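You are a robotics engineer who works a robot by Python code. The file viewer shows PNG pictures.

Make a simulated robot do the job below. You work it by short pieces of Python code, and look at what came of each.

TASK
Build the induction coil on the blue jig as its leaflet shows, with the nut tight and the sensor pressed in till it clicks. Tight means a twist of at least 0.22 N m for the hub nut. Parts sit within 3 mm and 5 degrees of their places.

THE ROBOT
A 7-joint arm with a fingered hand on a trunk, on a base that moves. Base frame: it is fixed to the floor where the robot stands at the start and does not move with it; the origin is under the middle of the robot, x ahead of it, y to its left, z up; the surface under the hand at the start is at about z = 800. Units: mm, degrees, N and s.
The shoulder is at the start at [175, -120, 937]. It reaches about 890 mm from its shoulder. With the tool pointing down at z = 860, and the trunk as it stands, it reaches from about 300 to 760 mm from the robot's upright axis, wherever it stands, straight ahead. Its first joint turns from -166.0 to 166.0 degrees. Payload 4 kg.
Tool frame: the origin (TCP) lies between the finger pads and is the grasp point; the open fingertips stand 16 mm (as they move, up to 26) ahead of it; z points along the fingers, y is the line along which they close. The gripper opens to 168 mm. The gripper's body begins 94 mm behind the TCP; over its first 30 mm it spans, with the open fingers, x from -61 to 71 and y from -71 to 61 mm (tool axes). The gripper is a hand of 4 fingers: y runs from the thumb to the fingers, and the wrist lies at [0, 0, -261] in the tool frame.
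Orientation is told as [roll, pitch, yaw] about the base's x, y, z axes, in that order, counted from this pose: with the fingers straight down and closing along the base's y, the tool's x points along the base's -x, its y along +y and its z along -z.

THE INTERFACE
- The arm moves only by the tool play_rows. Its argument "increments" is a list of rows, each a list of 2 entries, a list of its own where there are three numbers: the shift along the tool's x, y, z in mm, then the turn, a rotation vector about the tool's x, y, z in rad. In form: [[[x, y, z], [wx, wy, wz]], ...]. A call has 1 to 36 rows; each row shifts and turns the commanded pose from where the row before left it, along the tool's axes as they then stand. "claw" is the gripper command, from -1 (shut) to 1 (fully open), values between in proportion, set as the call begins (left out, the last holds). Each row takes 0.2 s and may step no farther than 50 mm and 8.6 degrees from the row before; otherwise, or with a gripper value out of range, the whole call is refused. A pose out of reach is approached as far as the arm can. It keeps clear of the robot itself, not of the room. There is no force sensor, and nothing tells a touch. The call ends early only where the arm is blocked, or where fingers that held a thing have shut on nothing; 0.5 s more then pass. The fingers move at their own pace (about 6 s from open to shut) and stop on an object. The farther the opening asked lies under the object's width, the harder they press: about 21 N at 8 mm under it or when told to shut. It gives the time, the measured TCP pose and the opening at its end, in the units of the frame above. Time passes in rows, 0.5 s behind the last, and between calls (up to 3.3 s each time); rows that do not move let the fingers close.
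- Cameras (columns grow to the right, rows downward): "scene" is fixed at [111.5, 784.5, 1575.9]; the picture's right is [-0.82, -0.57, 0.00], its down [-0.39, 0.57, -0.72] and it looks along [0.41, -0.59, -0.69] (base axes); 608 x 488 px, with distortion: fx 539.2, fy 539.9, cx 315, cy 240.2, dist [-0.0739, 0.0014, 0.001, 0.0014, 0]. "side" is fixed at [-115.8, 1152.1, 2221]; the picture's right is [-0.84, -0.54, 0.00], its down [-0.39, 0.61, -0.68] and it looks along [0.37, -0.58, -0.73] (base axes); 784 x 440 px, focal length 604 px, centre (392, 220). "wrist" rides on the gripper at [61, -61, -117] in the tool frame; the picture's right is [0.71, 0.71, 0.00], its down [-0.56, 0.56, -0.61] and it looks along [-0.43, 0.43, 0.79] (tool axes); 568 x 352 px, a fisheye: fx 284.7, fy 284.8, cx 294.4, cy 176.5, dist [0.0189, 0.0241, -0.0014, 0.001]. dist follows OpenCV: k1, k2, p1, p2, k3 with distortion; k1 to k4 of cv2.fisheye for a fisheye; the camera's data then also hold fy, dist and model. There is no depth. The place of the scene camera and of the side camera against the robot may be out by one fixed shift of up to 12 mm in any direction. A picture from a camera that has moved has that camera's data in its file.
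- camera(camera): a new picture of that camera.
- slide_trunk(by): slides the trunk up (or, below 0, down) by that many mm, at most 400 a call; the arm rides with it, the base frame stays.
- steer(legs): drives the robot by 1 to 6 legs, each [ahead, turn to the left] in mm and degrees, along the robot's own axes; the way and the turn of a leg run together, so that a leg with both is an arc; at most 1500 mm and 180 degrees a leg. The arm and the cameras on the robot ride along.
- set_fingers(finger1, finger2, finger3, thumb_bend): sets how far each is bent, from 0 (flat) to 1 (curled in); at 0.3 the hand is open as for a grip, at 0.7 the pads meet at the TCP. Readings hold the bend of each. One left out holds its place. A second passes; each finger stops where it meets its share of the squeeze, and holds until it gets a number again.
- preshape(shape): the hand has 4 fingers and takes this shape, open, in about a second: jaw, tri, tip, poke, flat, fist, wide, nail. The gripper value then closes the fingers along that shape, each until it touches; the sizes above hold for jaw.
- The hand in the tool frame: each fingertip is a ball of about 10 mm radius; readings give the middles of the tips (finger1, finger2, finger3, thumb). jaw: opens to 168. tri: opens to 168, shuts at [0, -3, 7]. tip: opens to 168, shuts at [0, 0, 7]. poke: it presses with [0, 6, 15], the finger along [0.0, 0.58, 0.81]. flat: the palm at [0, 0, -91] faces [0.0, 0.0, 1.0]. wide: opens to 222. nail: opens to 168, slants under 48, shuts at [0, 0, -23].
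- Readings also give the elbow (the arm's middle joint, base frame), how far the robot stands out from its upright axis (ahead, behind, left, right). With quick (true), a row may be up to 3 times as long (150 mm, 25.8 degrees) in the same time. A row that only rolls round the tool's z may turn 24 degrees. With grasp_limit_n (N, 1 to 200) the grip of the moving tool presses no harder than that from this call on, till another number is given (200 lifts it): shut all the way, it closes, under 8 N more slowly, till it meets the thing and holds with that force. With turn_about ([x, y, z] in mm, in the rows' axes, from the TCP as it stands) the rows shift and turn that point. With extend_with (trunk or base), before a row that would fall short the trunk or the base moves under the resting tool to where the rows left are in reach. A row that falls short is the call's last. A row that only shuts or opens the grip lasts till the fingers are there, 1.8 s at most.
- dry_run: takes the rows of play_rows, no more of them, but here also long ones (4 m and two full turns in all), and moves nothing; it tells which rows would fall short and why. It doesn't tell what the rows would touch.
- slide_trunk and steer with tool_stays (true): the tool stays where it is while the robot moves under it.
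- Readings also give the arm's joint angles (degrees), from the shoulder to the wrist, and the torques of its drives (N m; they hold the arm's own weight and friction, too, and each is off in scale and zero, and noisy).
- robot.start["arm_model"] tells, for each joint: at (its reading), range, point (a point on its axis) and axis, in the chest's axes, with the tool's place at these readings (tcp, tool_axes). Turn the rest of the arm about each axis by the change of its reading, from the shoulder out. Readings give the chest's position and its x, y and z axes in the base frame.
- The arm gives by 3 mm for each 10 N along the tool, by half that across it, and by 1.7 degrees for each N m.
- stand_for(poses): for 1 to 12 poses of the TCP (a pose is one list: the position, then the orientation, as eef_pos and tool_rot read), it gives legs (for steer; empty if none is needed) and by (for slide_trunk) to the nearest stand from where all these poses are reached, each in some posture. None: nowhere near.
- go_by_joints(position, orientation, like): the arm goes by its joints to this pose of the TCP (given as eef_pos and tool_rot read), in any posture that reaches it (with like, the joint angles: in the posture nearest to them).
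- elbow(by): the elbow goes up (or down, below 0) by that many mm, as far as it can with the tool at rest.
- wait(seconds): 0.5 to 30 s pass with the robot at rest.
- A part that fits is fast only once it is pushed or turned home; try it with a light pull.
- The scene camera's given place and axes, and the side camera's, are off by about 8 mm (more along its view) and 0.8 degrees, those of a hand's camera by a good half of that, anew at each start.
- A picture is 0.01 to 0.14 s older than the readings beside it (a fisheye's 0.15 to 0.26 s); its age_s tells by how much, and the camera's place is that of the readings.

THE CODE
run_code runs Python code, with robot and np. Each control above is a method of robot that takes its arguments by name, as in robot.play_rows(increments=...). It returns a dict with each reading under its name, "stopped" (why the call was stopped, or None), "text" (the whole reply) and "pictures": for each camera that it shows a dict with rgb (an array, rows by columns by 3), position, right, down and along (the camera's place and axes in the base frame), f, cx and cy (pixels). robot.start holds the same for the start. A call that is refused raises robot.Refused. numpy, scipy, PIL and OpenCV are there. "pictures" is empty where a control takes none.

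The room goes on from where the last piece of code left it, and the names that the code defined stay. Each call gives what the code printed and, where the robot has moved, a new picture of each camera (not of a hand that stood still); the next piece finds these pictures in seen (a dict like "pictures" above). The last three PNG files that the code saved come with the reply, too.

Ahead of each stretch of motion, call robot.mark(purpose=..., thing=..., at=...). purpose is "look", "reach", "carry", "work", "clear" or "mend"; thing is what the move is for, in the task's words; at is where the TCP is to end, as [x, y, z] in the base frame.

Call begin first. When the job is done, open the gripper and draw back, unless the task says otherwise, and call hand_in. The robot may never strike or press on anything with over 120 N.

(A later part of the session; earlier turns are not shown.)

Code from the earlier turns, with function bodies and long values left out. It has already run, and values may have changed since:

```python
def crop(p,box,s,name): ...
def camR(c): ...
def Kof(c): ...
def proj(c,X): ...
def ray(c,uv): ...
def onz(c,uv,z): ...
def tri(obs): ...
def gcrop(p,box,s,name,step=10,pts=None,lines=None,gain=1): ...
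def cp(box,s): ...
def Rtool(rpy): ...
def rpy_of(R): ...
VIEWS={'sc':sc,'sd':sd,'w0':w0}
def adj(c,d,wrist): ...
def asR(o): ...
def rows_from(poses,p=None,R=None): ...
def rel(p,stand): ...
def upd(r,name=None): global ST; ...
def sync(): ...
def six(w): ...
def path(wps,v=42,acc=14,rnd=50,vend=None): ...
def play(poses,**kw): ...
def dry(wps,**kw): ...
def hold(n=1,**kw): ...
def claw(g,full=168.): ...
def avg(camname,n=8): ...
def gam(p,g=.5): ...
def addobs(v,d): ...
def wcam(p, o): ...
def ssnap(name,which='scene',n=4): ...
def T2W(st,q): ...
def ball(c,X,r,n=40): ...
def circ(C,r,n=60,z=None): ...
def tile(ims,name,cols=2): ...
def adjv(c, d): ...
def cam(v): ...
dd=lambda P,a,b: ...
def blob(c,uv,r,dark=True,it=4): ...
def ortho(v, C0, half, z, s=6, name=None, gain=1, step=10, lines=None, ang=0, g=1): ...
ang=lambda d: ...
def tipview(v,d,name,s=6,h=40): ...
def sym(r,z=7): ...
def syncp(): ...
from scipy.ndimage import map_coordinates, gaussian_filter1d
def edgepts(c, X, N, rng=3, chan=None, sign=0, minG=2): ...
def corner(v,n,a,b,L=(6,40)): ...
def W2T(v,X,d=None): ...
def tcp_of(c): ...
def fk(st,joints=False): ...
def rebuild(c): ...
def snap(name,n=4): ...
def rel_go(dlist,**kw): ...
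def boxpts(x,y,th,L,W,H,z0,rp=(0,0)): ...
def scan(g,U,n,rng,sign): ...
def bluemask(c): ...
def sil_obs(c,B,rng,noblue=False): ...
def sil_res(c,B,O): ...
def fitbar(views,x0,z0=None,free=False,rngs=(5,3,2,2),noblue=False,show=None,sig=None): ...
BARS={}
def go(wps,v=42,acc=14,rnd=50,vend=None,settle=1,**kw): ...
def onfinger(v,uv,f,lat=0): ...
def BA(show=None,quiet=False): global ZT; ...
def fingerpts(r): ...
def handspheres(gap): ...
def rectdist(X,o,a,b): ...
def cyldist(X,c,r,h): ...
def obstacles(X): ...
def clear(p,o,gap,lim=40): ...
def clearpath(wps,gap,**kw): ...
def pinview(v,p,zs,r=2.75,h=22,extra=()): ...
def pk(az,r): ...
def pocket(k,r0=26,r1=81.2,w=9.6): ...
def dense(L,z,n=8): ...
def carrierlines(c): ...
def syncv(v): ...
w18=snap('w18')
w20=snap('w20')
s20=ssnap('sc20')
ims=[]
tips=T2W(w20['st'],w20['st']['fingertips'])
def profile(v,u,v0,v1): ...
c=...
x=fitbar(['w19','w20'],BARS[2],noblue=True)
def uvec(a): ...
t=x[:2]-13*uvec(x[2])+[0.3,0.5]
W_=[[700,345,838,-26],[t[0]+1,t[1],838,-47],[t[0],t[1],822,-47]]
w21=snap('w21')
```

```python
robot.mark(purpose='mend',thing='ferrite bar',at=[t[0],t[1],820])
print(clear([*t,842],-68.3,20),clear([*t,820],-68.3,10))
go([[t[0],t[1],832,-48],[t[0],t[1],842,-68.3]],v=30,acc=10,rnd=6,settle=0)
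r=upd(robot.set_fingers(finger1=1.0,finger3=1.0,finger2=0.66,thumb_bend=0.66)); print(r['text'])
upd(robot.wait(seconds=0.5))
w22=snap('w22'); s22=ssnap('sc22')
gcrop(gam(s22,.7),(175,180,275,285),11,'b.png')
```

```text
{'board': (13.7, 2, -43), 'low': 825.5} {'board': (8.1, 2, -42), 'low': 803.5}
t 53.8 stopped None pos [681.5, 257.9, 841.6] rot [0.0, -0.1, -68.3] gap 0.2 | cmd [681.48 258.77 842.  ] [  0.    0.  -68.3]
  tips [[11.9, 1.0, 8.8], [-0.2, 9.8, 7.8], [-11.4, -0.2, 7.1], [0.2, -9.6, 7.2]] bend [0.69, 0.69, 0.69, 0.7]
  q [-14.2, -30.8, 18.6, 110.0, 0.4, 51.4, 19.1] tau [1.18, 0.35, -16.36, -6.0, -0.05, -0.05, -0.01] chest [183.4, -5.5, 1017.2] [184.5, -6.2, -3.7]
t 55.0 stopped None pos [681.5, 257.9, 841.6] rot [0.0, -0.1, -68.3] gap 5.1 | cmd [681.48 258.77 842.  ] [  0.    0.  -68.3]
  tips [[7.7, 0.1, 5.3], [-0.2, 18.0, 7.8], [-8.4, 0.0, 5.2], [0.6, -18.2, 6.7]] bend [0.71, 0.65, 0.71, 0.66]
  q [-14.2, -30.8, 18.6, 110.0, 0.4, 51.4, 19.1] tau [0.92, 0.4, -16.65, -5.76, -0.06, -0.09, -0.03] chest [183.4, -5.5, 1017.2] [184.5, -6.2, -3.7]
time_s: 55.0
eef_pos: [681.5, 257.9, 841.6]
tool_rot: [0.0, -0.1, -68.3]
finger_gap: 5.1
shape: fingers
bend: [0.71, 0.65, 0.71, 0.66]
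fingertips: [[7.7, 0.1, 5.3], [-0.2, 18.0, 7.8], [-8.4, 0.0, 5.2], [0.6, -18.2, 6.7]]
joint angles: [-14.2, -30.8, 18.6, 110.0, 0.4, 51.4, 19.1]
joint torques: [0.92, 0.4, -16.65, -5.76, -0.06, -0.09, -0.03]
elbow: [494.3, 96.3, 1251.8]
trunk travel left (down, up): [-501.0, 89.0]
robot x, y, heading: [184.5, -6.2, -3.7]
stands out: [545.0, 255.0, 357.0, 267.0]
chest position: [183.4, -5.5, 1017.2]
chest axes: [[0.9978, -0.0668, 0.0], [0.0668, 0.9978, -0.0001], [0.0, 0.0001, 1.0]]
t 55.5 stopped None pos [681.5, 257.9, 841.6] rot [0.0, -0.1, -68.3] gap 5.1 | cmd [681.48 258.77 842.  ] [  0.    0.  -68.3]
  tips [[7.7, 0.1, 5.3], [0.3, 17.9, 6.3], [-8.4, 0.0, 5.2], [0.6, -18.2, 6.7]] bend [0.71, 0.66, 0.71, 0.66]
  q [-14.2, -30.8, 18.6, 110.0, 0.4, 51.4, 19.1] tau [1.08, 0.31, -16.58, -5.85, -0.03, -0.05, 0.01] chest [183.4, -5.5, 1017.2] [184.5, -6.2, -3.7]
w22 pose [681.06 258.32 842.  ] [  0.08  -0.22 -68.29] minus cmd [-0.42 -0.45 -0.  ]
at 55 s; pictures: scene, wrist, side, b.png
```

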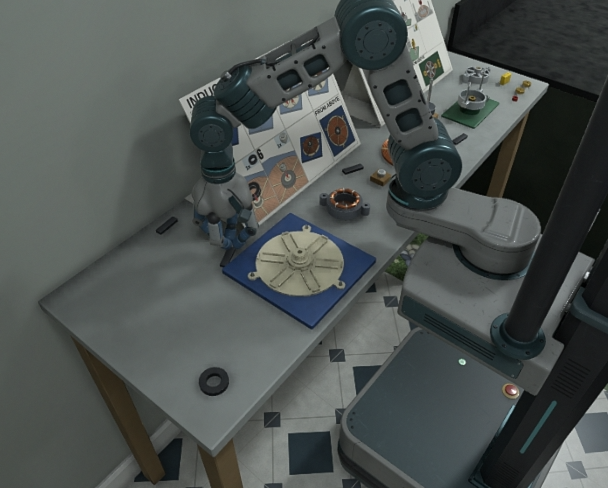

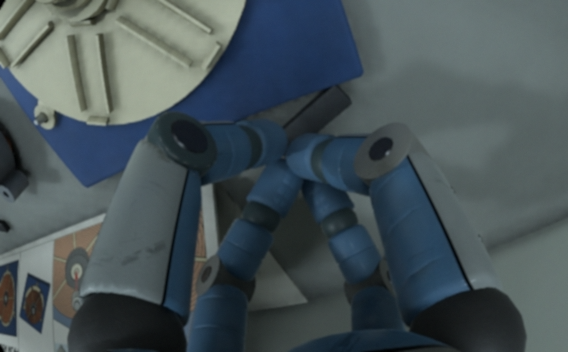

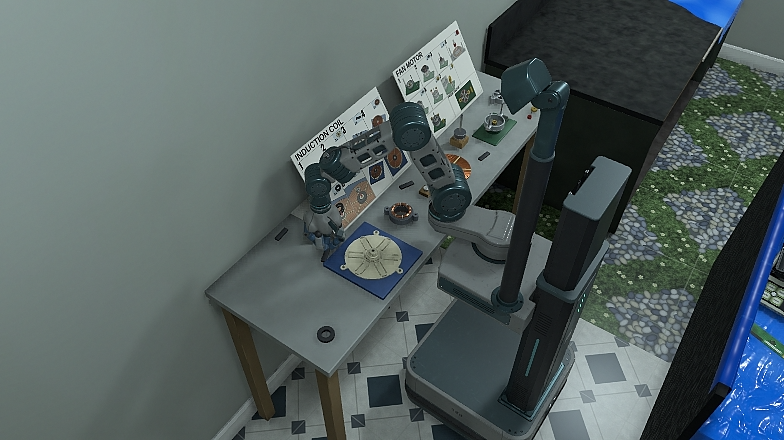

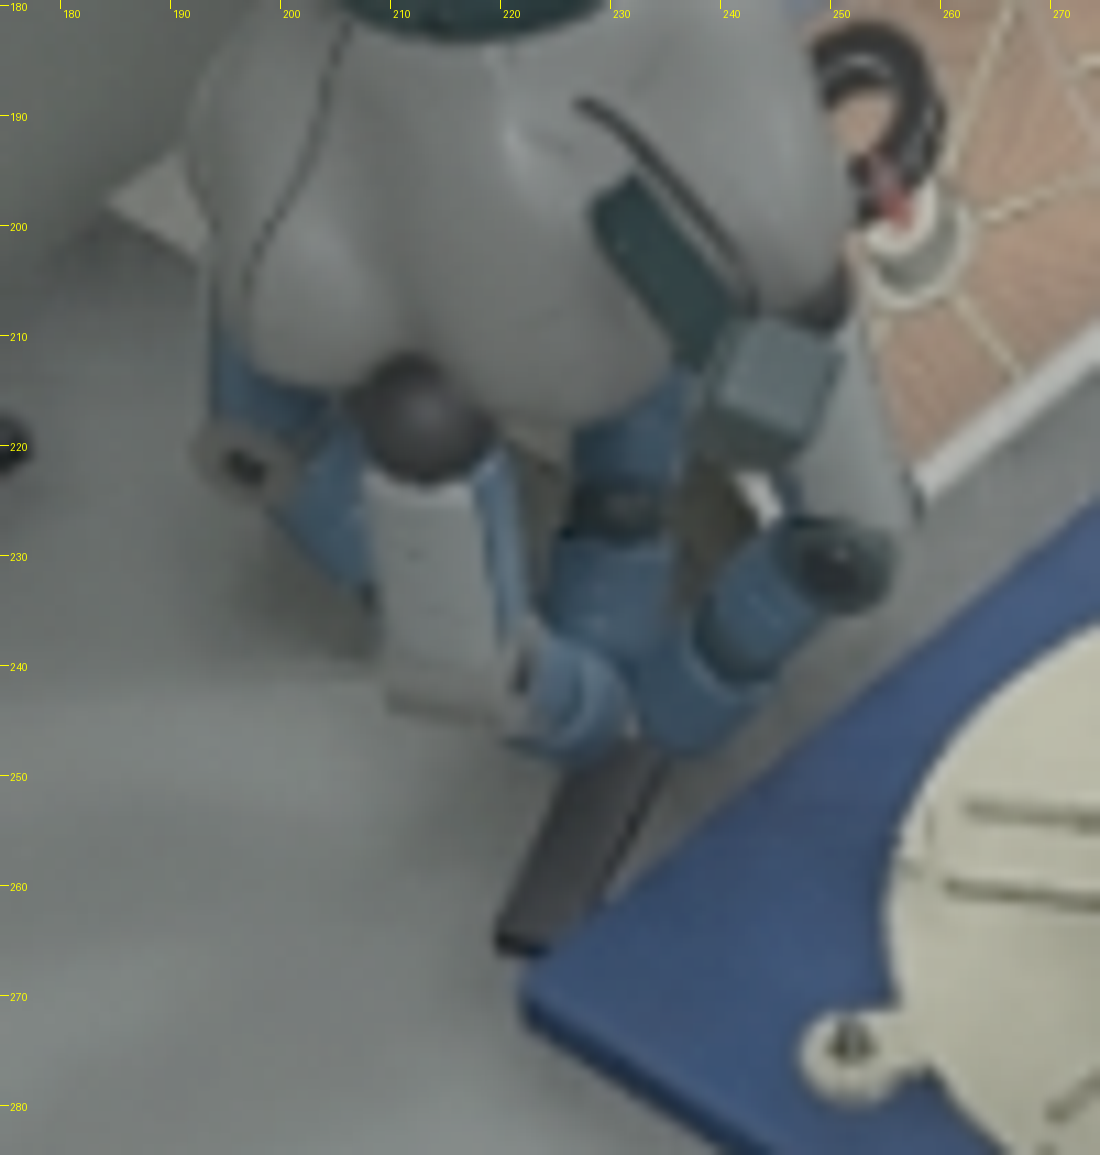

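```python
upd(robot.set_fingers(finger1=0.1))
upd(robot.set_fingers(finger3=1.0))
upd(robot.wait(seconds=0.5))
w23=snap('w23'); s23=ssnap('sc23')
gcrop(gam(s23,.7),(175,180,285,305),10,'b.png')
gcrop(gam(w23,.7),(0,0,568,352),2.5,'c.png',step=20)
```

```text
t 56.7 stopped None pos [681.5, 257.9, 841.6] rot [0.0, -0.1, -68.3] gap 13.1 | cmd [681.48 258.77 842.  ] [  0.    0.  -68.3]
  tips [[20.8, -0.3, 10.0], [0.3, 17.9, 6.3], [2.6, 0.1, -0.1], [0.6, -18.2, 6.7]] bend [0.63, 0.66, 0.75, 0.66]
  q [-14.2, -30.8, 18.6, 110.0, 0.4, 51.4, 19.1] tau [1.26, 0.4, -16.21, -6.12, -0.06, -0.05, 0.02] chest [183.4, -5.5, 1017.2] [184.5, -6.2, -3.7]
t 58.0 stopped None pos [681.5, 257.9, 841.6] rot [0.0, -0.1, -68.3] gap 28.5 | cmd [681.48 258.77 842.  ] [  0.    0.  -68.3]
  tips [[38.5, 0.1, 14.3], [0.3, 17.9, 6.3], [14.6, 0.4, -10.4], [0.6, -18.2, 6.7]] bend [0.55, 0.66, 0.82, 0.66]
  q [-14.2, -30.8, 18.6, 110.0, 0.4, 51.4, 19.1] tau [1.23, 0.49, -16.31, -5.65, -0.1, -0.01, -0.01] chest [183.4, -5.5, 1017.2] [184.5, -6.2, -3.7]
t 58.5 stopped None pos [681.5, 257.9, 841.6] rot [0.0, -0.1, -68.3] gap 34.8 | cmd [681.48 258.77 842.  ] [  0.    0.  -68.3]
  tips [[46.2, 0.5, 14.7], [0.3, 17.9, 6.3], [17.3, 0.3, -12.3], [0.6, -18.2, 6.7]] bend [0.51, 0.66, 0.83, 0.66]
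  q [-14.2, -30.8, 18.6, 110.0, 0.4, 51.4, 19.1] tau [1.14, 0.26, -16.48, -5.78, -0.08, -0.09, -0.01] chest [183.4, -5.5, 1017.2] [184.5, -6.2, -3.7]
w23 pose [681.06 258.32 842.  ] [  0.08  -0.22 -68.29] minus cmd [-0.42 -0.45 -0.  ]
at 58 s; pictures: scene, wrist, side, b.png, c.png
```

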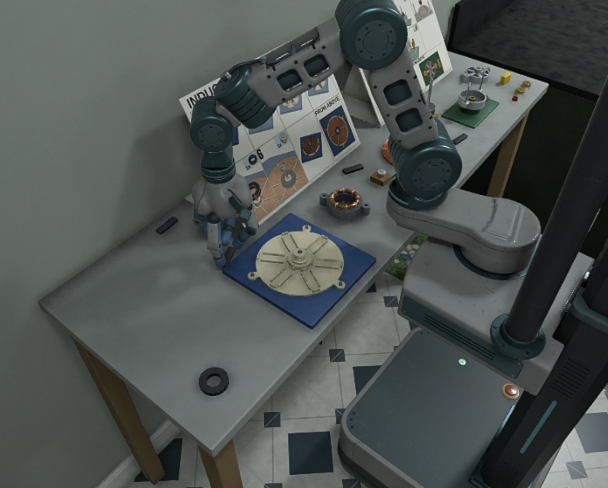

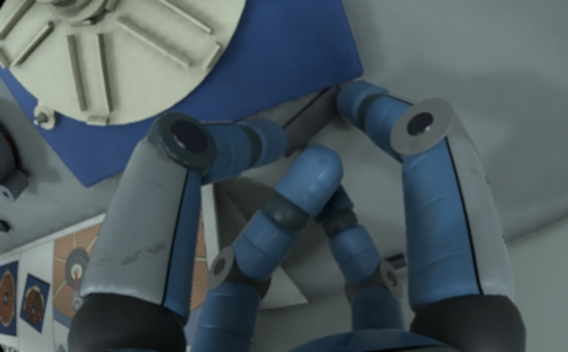

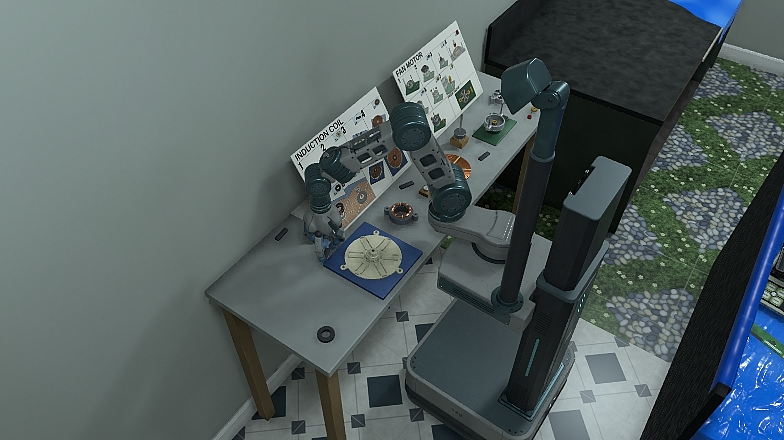

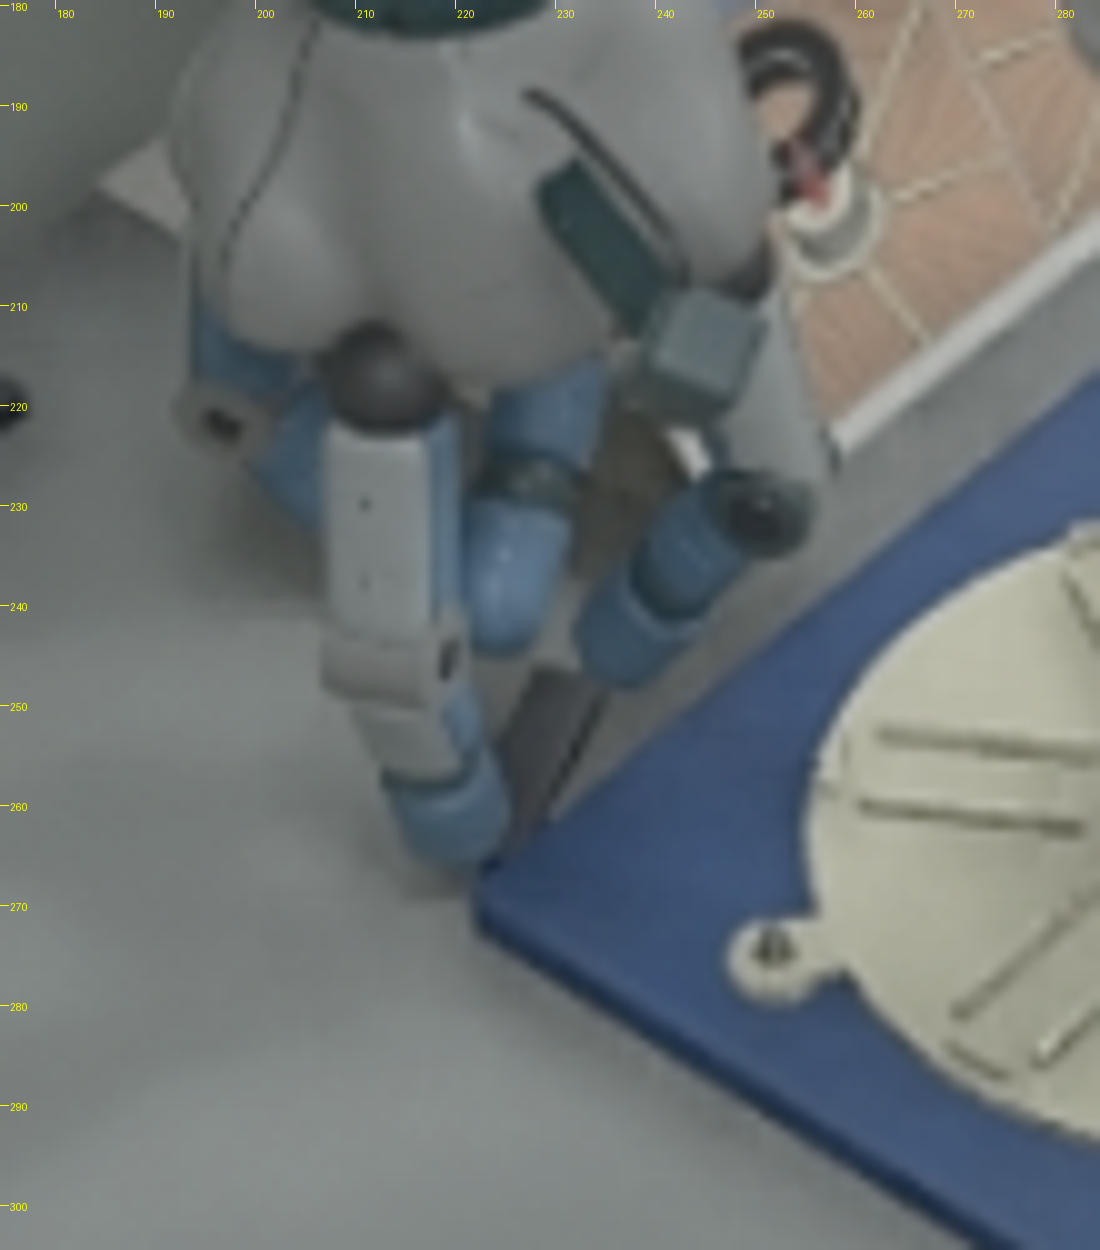

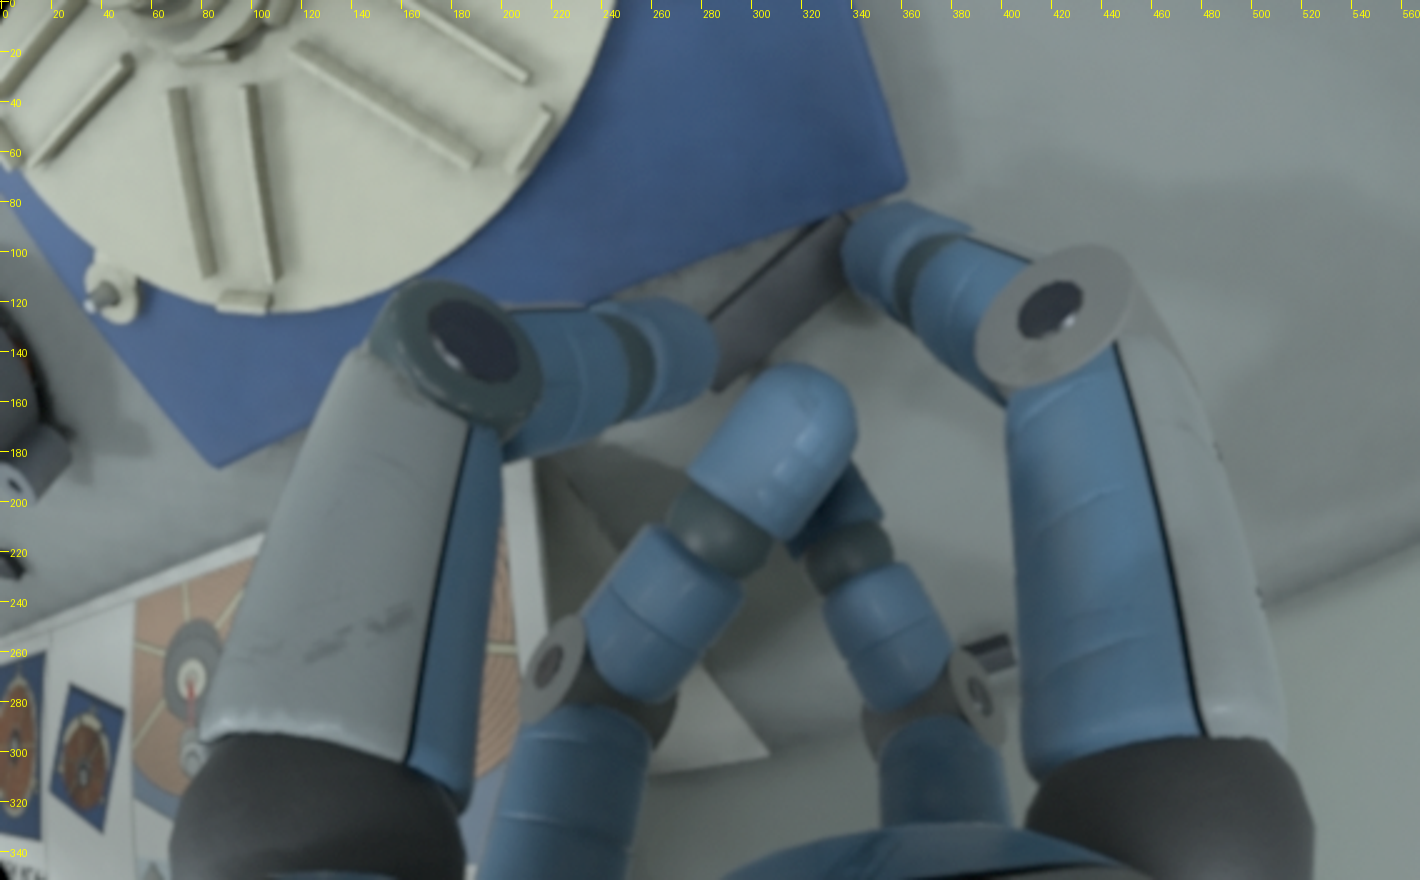

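```python
hold(1,grasp_limit_n=10)
upd(robot.set_fingers(finger1=0.1,finger2=0.69,thumb_bend=0.69,finger3=1.0))
upd(robot.wait(seconds=1.0))
w24=snap('w24'); s24=ssnap('sc24')
gcrop(gam(s24,.7),(165,180,285,315),9,'b.png')
```

```text
t 59.2 stopped None pos [681.5, 257.9, 841.6] rot [0.0, -0.1, -68.3] gap 47.7 | cmd [681.48 258.77 842.  ] [  0.    0.  -68.3]
  tips [[58.5, -0.2, 14.9], [0.3, 17.9, 6.3], [18.8, 0.1, -15.9], [0.6, -18.2, 6.7]] bend [0.45, 0.66, 0.85, 0.66]
  q [-14.2, -30.8, 18.6, 110.0, 0.4, 51.4, 19.1] tau [1.36, 0.37, -16.65, -6.09, -0.06, -0.06, 0.0] chest [183.4, -5.5, 1017.2] [184.5, -6.2, -3.7]
t 60.5 stopped None pos [681.5, 257.9, 841.6] rot [0.0, -0.1, -68.3] gap 69.3 | cmd [681.48 258.77 842.  ] [  0.    0.  -68.3]
  tips [[83.5, 0.1, 11.1], [-0.1, 12.6, 6.6], [22.1, 0.3, -24.6], [-0.8, -10.4, 6.6]] bend [0.34, 0.69, 0.88, 0.69]
  q [-14.2, -30.8, 18.6, 110.0, 0.4, 51.4, 19.1] tau [1.14, 0.33, -16.43, -5.83, -0.04, -0.05, 0.04] chest [183.4, -5.5, 1017.2] [184.5, -6.2, -3.7]
t 61.5 stopped None pos [681.5, 257.9, 841.6] rot [0.0, -0.1, -68.3] gap 88.0 | cmd [681.48 258.77 842.  ] [  0.    0.  -68.3]
  tips [[102.0, -0.3, 2.5], [-0.1, 12.6, 6.6], [23.0, 0.1, -29.5], [-0.8, -10.4, 6.6]] bend [0.23, 0.69, 0.91, 0.69]
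  q [-14.2, -30.8, 18.6, 110.0, 0.4, 51.4, 19.1] tau [1.21, 0.24, -16.47, -5.76, -0.06, -0.06, 0.01] chest [183.4, -5.5, 1017.2] [184.5, -6.2, -3.7]
w24 pose [681.06 258.32 842.  ] [  0.08  -0.22 -68.29] minus cmd [-0.42 -0.45 -0.  ]
at 61 s; pictures: scene, wrist, side, b.png
```

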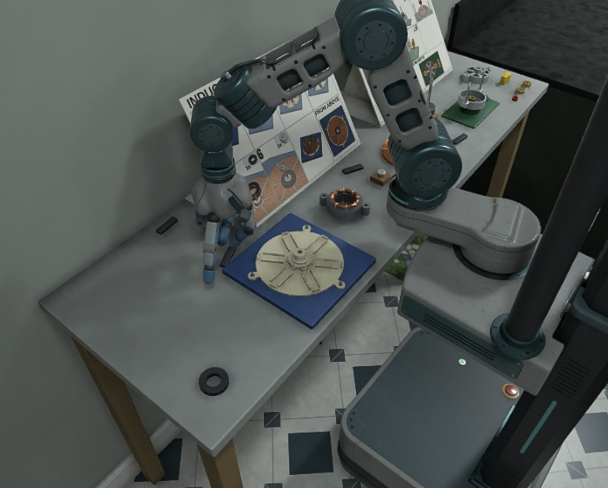

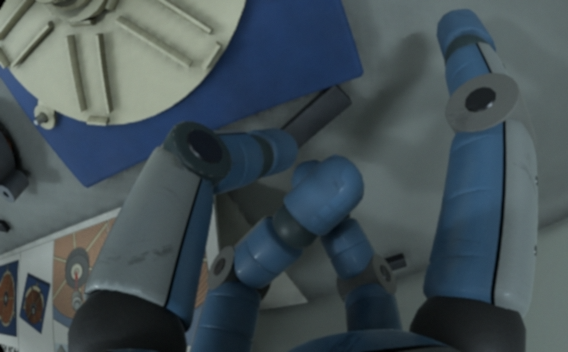

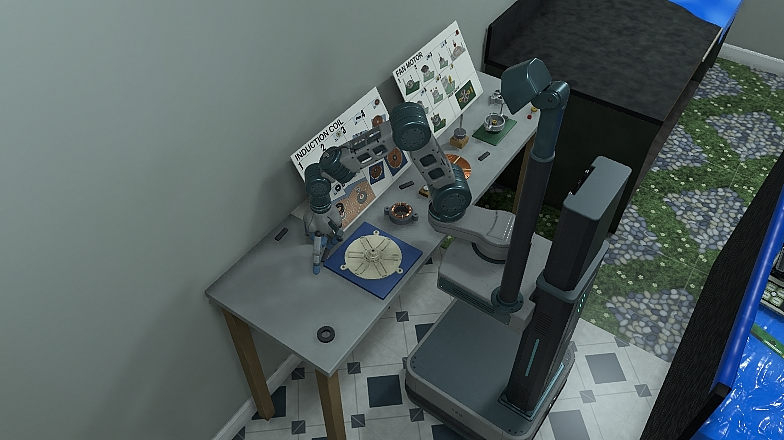

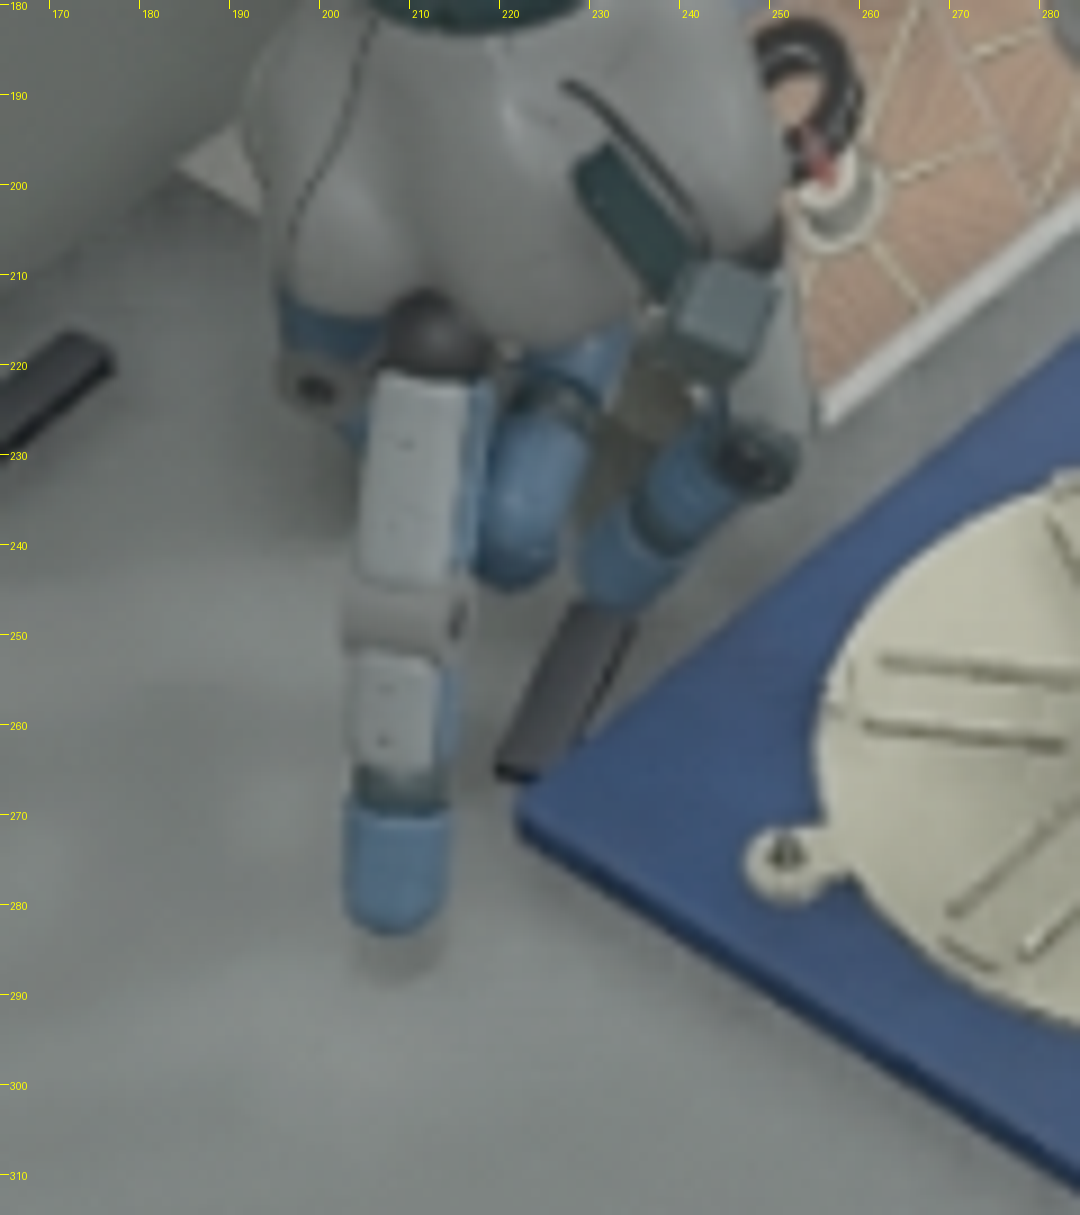

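```python
ims=[]; x=fitbar(['w24','sc24'],BARS[2],noblue=True,show=ims); BARS[2]=x
t=x[:2]-12*uvec(x[2])-1.1*uvec(21.7)+[.4,.4]
go([[t[0],t[1],832,-68.3],[t[0],t[1],821.5,-68.3]],v=5,acc=3,vend=2,rnd=5)
w25=snap('w25'); s25=ssnap('sc25')
gcrop(gam(w25,.7),(180,70,400,240),6,'c.png',step=20); tile(ims,'a.png')
```

```text
['w24', 'sc24'] [675.75 270.22 111.71  51.6   15.05   6.   800.77  -0.     0.  ] n [95, 17] med 0.09972856877609328
t 63.4 stopped None pos [678.9, 258.1, 822.5] rot [0.1, -0.2, -68.3] gap 104.7 | cmd [679.57 259.07 821.5 ] [  0.    0.  -68.3]
  tips [[117.8, 0.7, -7.8], [0.1, 11.7, 5.5], [24.6, 0.1, -43.5], [-0.8, -10.4, 6.6]] bend [0.11, 0.69, 0.96, 0.69]
  q [-14.2, -31.0, 20.7, 111.6, 0.4, 47.7, 19.4] tau [1.21, 0.4, -15.5, -5.04, -0.17, -0.07, 0.01] chest [183.3, -5.5, 1017.2] [184.5, -6.2, -3.7]
w25 pose [678.71 258.2  822.8 ] [  0.12  -0.28 -68.32] minus cmd [-0.86 -0.86  1.3 ]
at 63 s; pictures: scene, wrist, side, c.png, a.png
```

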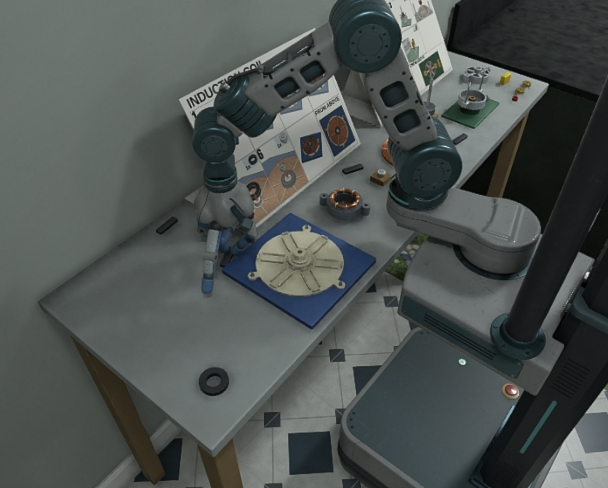

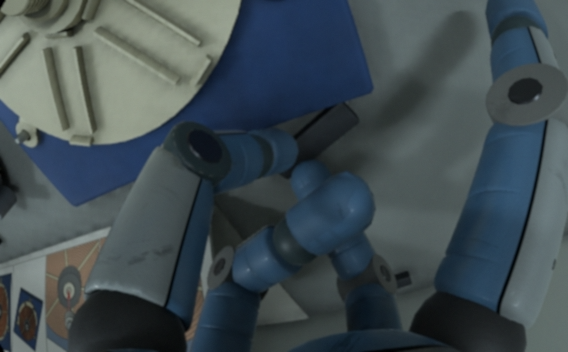

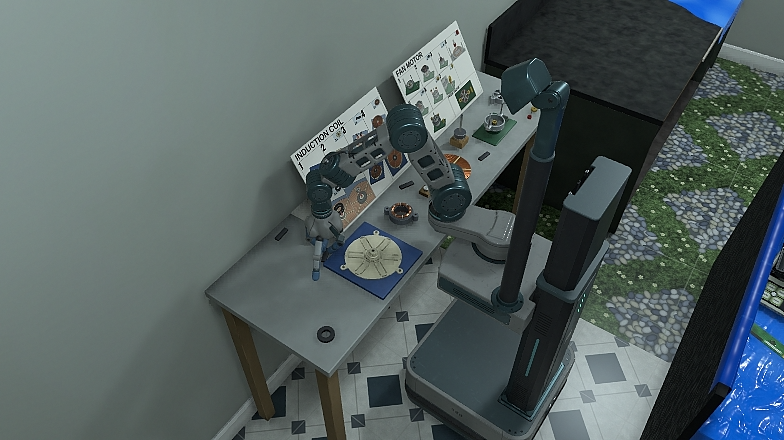

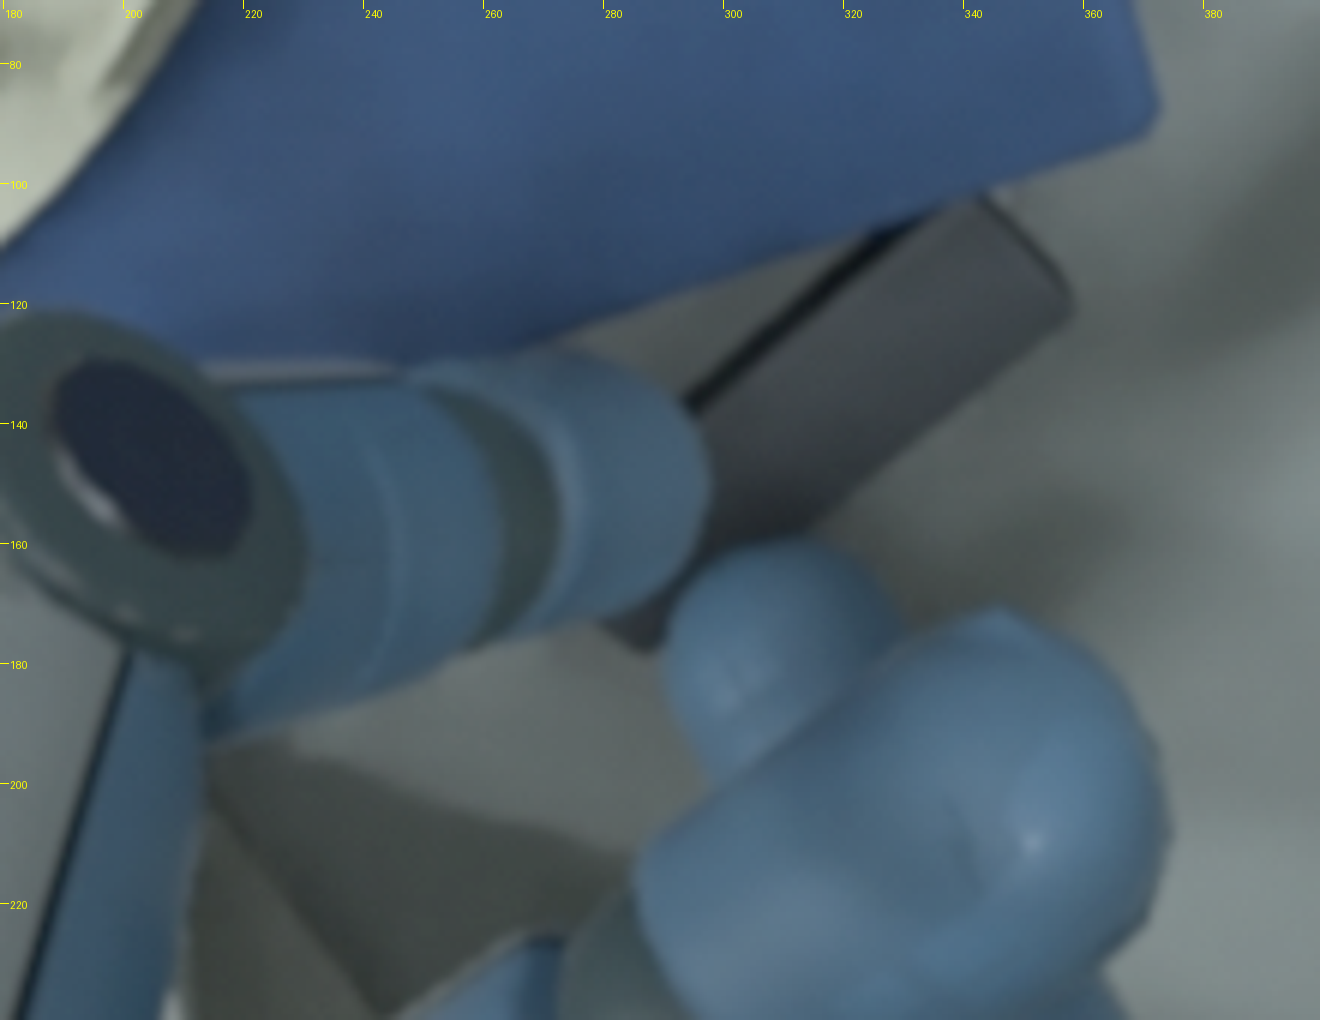

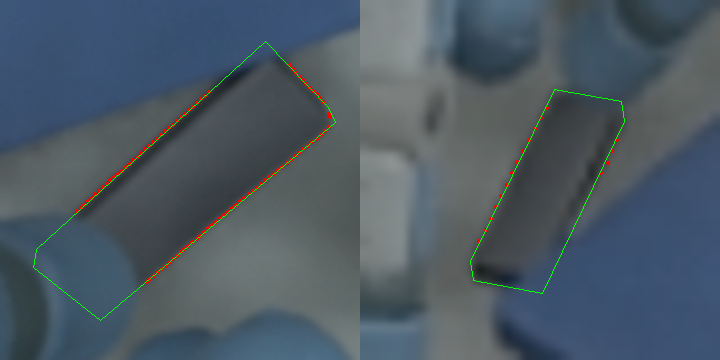

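```python
d=22*uvec(21.7)
robot.mark(purpose='mend',thing='ferrite bar',at=[t[0]+d[0],t[1]+d[1],821])
rel_go([[d[0]*.1,d[1]*.1,-.7,0],[d[0],d[1],-.7,0]],v=6,acc=3,vend=3,rnd=1)
w26=snap('w26'); s26=ssnap('sc26')
ims=[]; x=fitbar(['w26'],BARS[2][:3]+[*d,0],noblue=True,show=ims)
gcrop(gam(w26,.7),(180,70,400,240),6,'c.png',step=20); tile(ims,'a.png')
```

```text
t 64.9 stopped None pos [698.0, 266.5, 821.2] rot [-0.1, -0.1, -68.3] gap 104.6 | cmd [700.01 267.2  820.8 ] [  0.    0.  -68.3]
  tips [[117.8, 0.7, -7.8], [0.3, 14.8, 8.7], [23.5, -0.2, -51.7], [0.0, -10.2, 6.1]] bend [0.11, 0.67, 0.99, 0.69]
  q [-14.8, -29.2, 24.4, 106.0, 0.3, 49.7, 18.2] tau [1.03, 0.6, -16.7, -5.92, 0.04, -0.46, 0.01] chest [183.2, -5.6, 1017.3] [184.5, -6.2, -3.7]
w26 pose [697.78 266.98 821.39] [ -0.05  -0.23 -68.28] minus cmd [-2.23 -0.22  0.59]
['w26'] [693.28 278.09 112.69  51.73  14.97   6.01 800.77  -0.     0.  ] n [107] med 0.09812314058479081
at 65 s; pictures: scene, wrist, side, c.png, a.png
```

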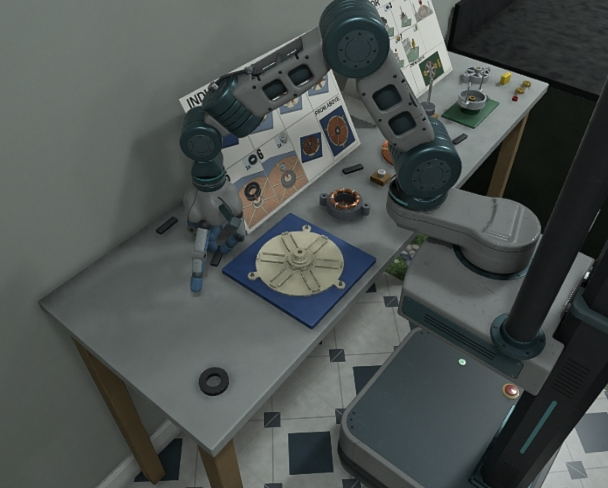

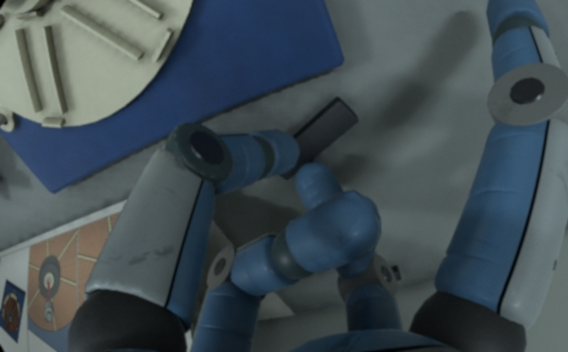

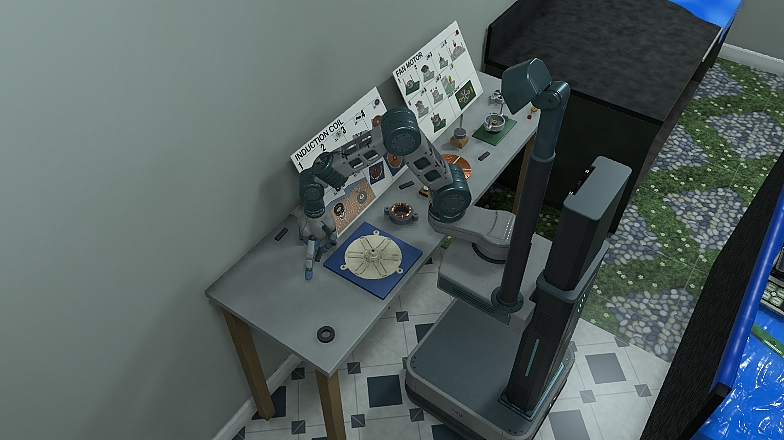

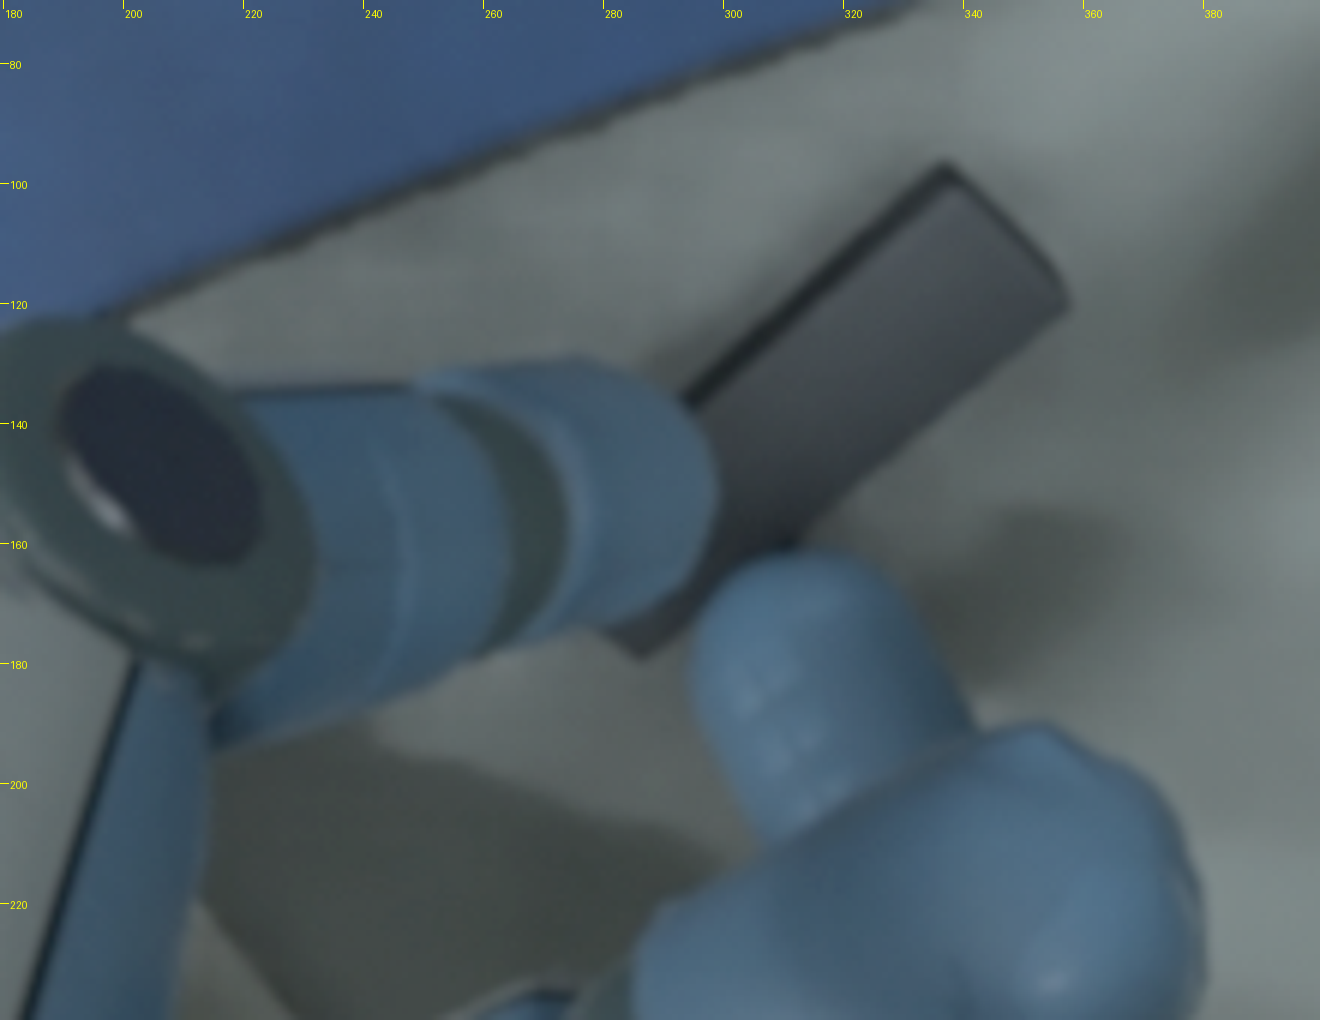

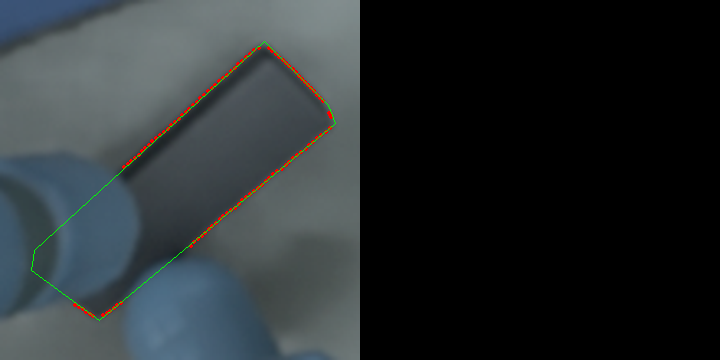

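```python
BARS[2]=x
OFF=np.array([-.5,-.4,0.3])   # true minus commanded
t=x[:2]-OFF[:2]
robot.mark(purpose='reach',thing='ferrite bar',at=[t[0],t[1],818])
rel_go([[-1.5,0,6,0]],settle=0,grasp_limit_n=5)
upd(robot.set_fingers(finger2=0.645,thumb_bend=0.645))
go([[t[0],t[1],825,x[2]-180],[t[0],t[1],817.3,x[2]-180]],v=8,acc=5,vend=2,rnd=3)
w27=snap('w27')
ims=[]; x=fitbar(['w27'],BARS[2],noblue=True,show=ims); print(W2T('w27',np.r_[x[:2],x[6]]))
upd(robot.set_fingers(finger2=0.7,thumb_bend=0.7))
w28=snap('w28'); x=fitbar(['w28'],x,noblue=True,show=ims); print(W2T('w28',np.r_[x[:2],x[6]]))
gcrop(gam(w28,.7),(180,70,400,240),6,'c.png',step=20); tile(ims,'a.png')
```

```text
t 65.6 stopped None pos [696.4, 266.8, 826.2] rot [0.0, -0.1, -68.3] gap 104.9 | cmd [698.51 267.2  826.8 ] [  0.    0.  -68.3]
  tips [[117.8, 0.7, -7.8], [0.0, 11.6, 6.2], [24.0, 0.3, -52.3], [0.0, -12.9, 8.1]] bend [0.11, 0.69, 1.0, 0.69]
  q [-14.8, -29.3, 23.5, 106.2, 0.4, 50.3, 18.3] tau [1.47, 0.49, -17.52, -6.17, -0.04, 0.01, -0.02] chest [183.4, -5.5, 1017.2] [184.6, -6.2, -3.7]
t 66.9 stopped None pos [696.5, 266.8, 826.3] rot [0.0, -0.1, -68.3] gap 105.4 | cmd [698.51 267.2  826.8 ] [  0.    0.  -68.3]
  tips [[117.8, 0.7, -7.8], [-0.4, 17.0, 6.6], [24.0, 0.3, -52.3], [0.1, -19.2, 6.8]] bend [0.11, 0.66, 1.0, 0.66]
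  q [-14.8, -29.3, 23.5, 106.2, 0.4, 50.3, 18.2] tau [1.25, 0.02, -17.88, -5.84, -0.08, -0.08, 0.01] chest [183.4, -5.5, 1017.2] [184.5, -6.2, -3.7]
t 68.6 stopped None pos [694.0, 278.0, 817.5] rot [0.0, -0.1, -67.5] gap 105.7 | cmd [693.78 278.49 817.3 ] [  0.     0.   -67.31]
  tips [[117.8, 0.7, -7.8], [0.3, 21.8, 7.1], [24.0, 0.3, -52.3], [0.5, -22.0, 6.6]] bend [0.11, 0.64, 1.0, 0.64]
  q [-15.8, -29.5, 25.0, 105.9, 0.4, 49.1, 18.8] tau [1.36, 0.4, -17.22, -5.39, -0.1, -0.01, 0.0] chest [183.3, -5.6, 1017.2] [184.5, -6.2, -3.7]
w27 pose [693.42 277.81 817.99] [  0.05  -0.21 -67.54] minus cmd [-0.35 -0.69  0.69]
['w27'] [694.39 278.46 112.48  51.74  15.08   6.03 800.77   0.     0.  ] n [147] med 0.10276516781755925
[ 0.3   1.12 17.22]
t 69.5 stopped None pos [693.9, 278.0, 817.4] rot [0.0, -0.1, -67.5] gap 105.4 | cmd [693.78 278.49 817.3 ] [  0.     0.   -67.31]
  tips [[117.8, 0.7, -7.8], [0.9, 20.0, 6.9], [24.0, 0.3, -52.3], [0.1, -19.5, 7.1]] bend [0.11, 0.65, 1.0, 0.66]
  q [-15.8, -29.5, 25.0, 105.9, 0.3, 49.1, 18.8] tau [1.3, 0.28, -17.44, -5.59, -0.07, -0.09, -0.01] chest [183.3, -5.5, 1017.2] [184.5, -6.2, -3.7]
w28 pose [693.35 277.86 817.93] [  0.04  -0.19 -67.5 ] minus cmd [-0.42 -0.64  0.63]
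['w28'] [694.29 278.35 112.62  51.8   15.1    6.03 800.77   0.     0.  ] n [129] med 0.17962544827035432
[ 0.16  1.04 17.16]
at 70 s; pictures: scene, wrist, side, c.png, a.png
```

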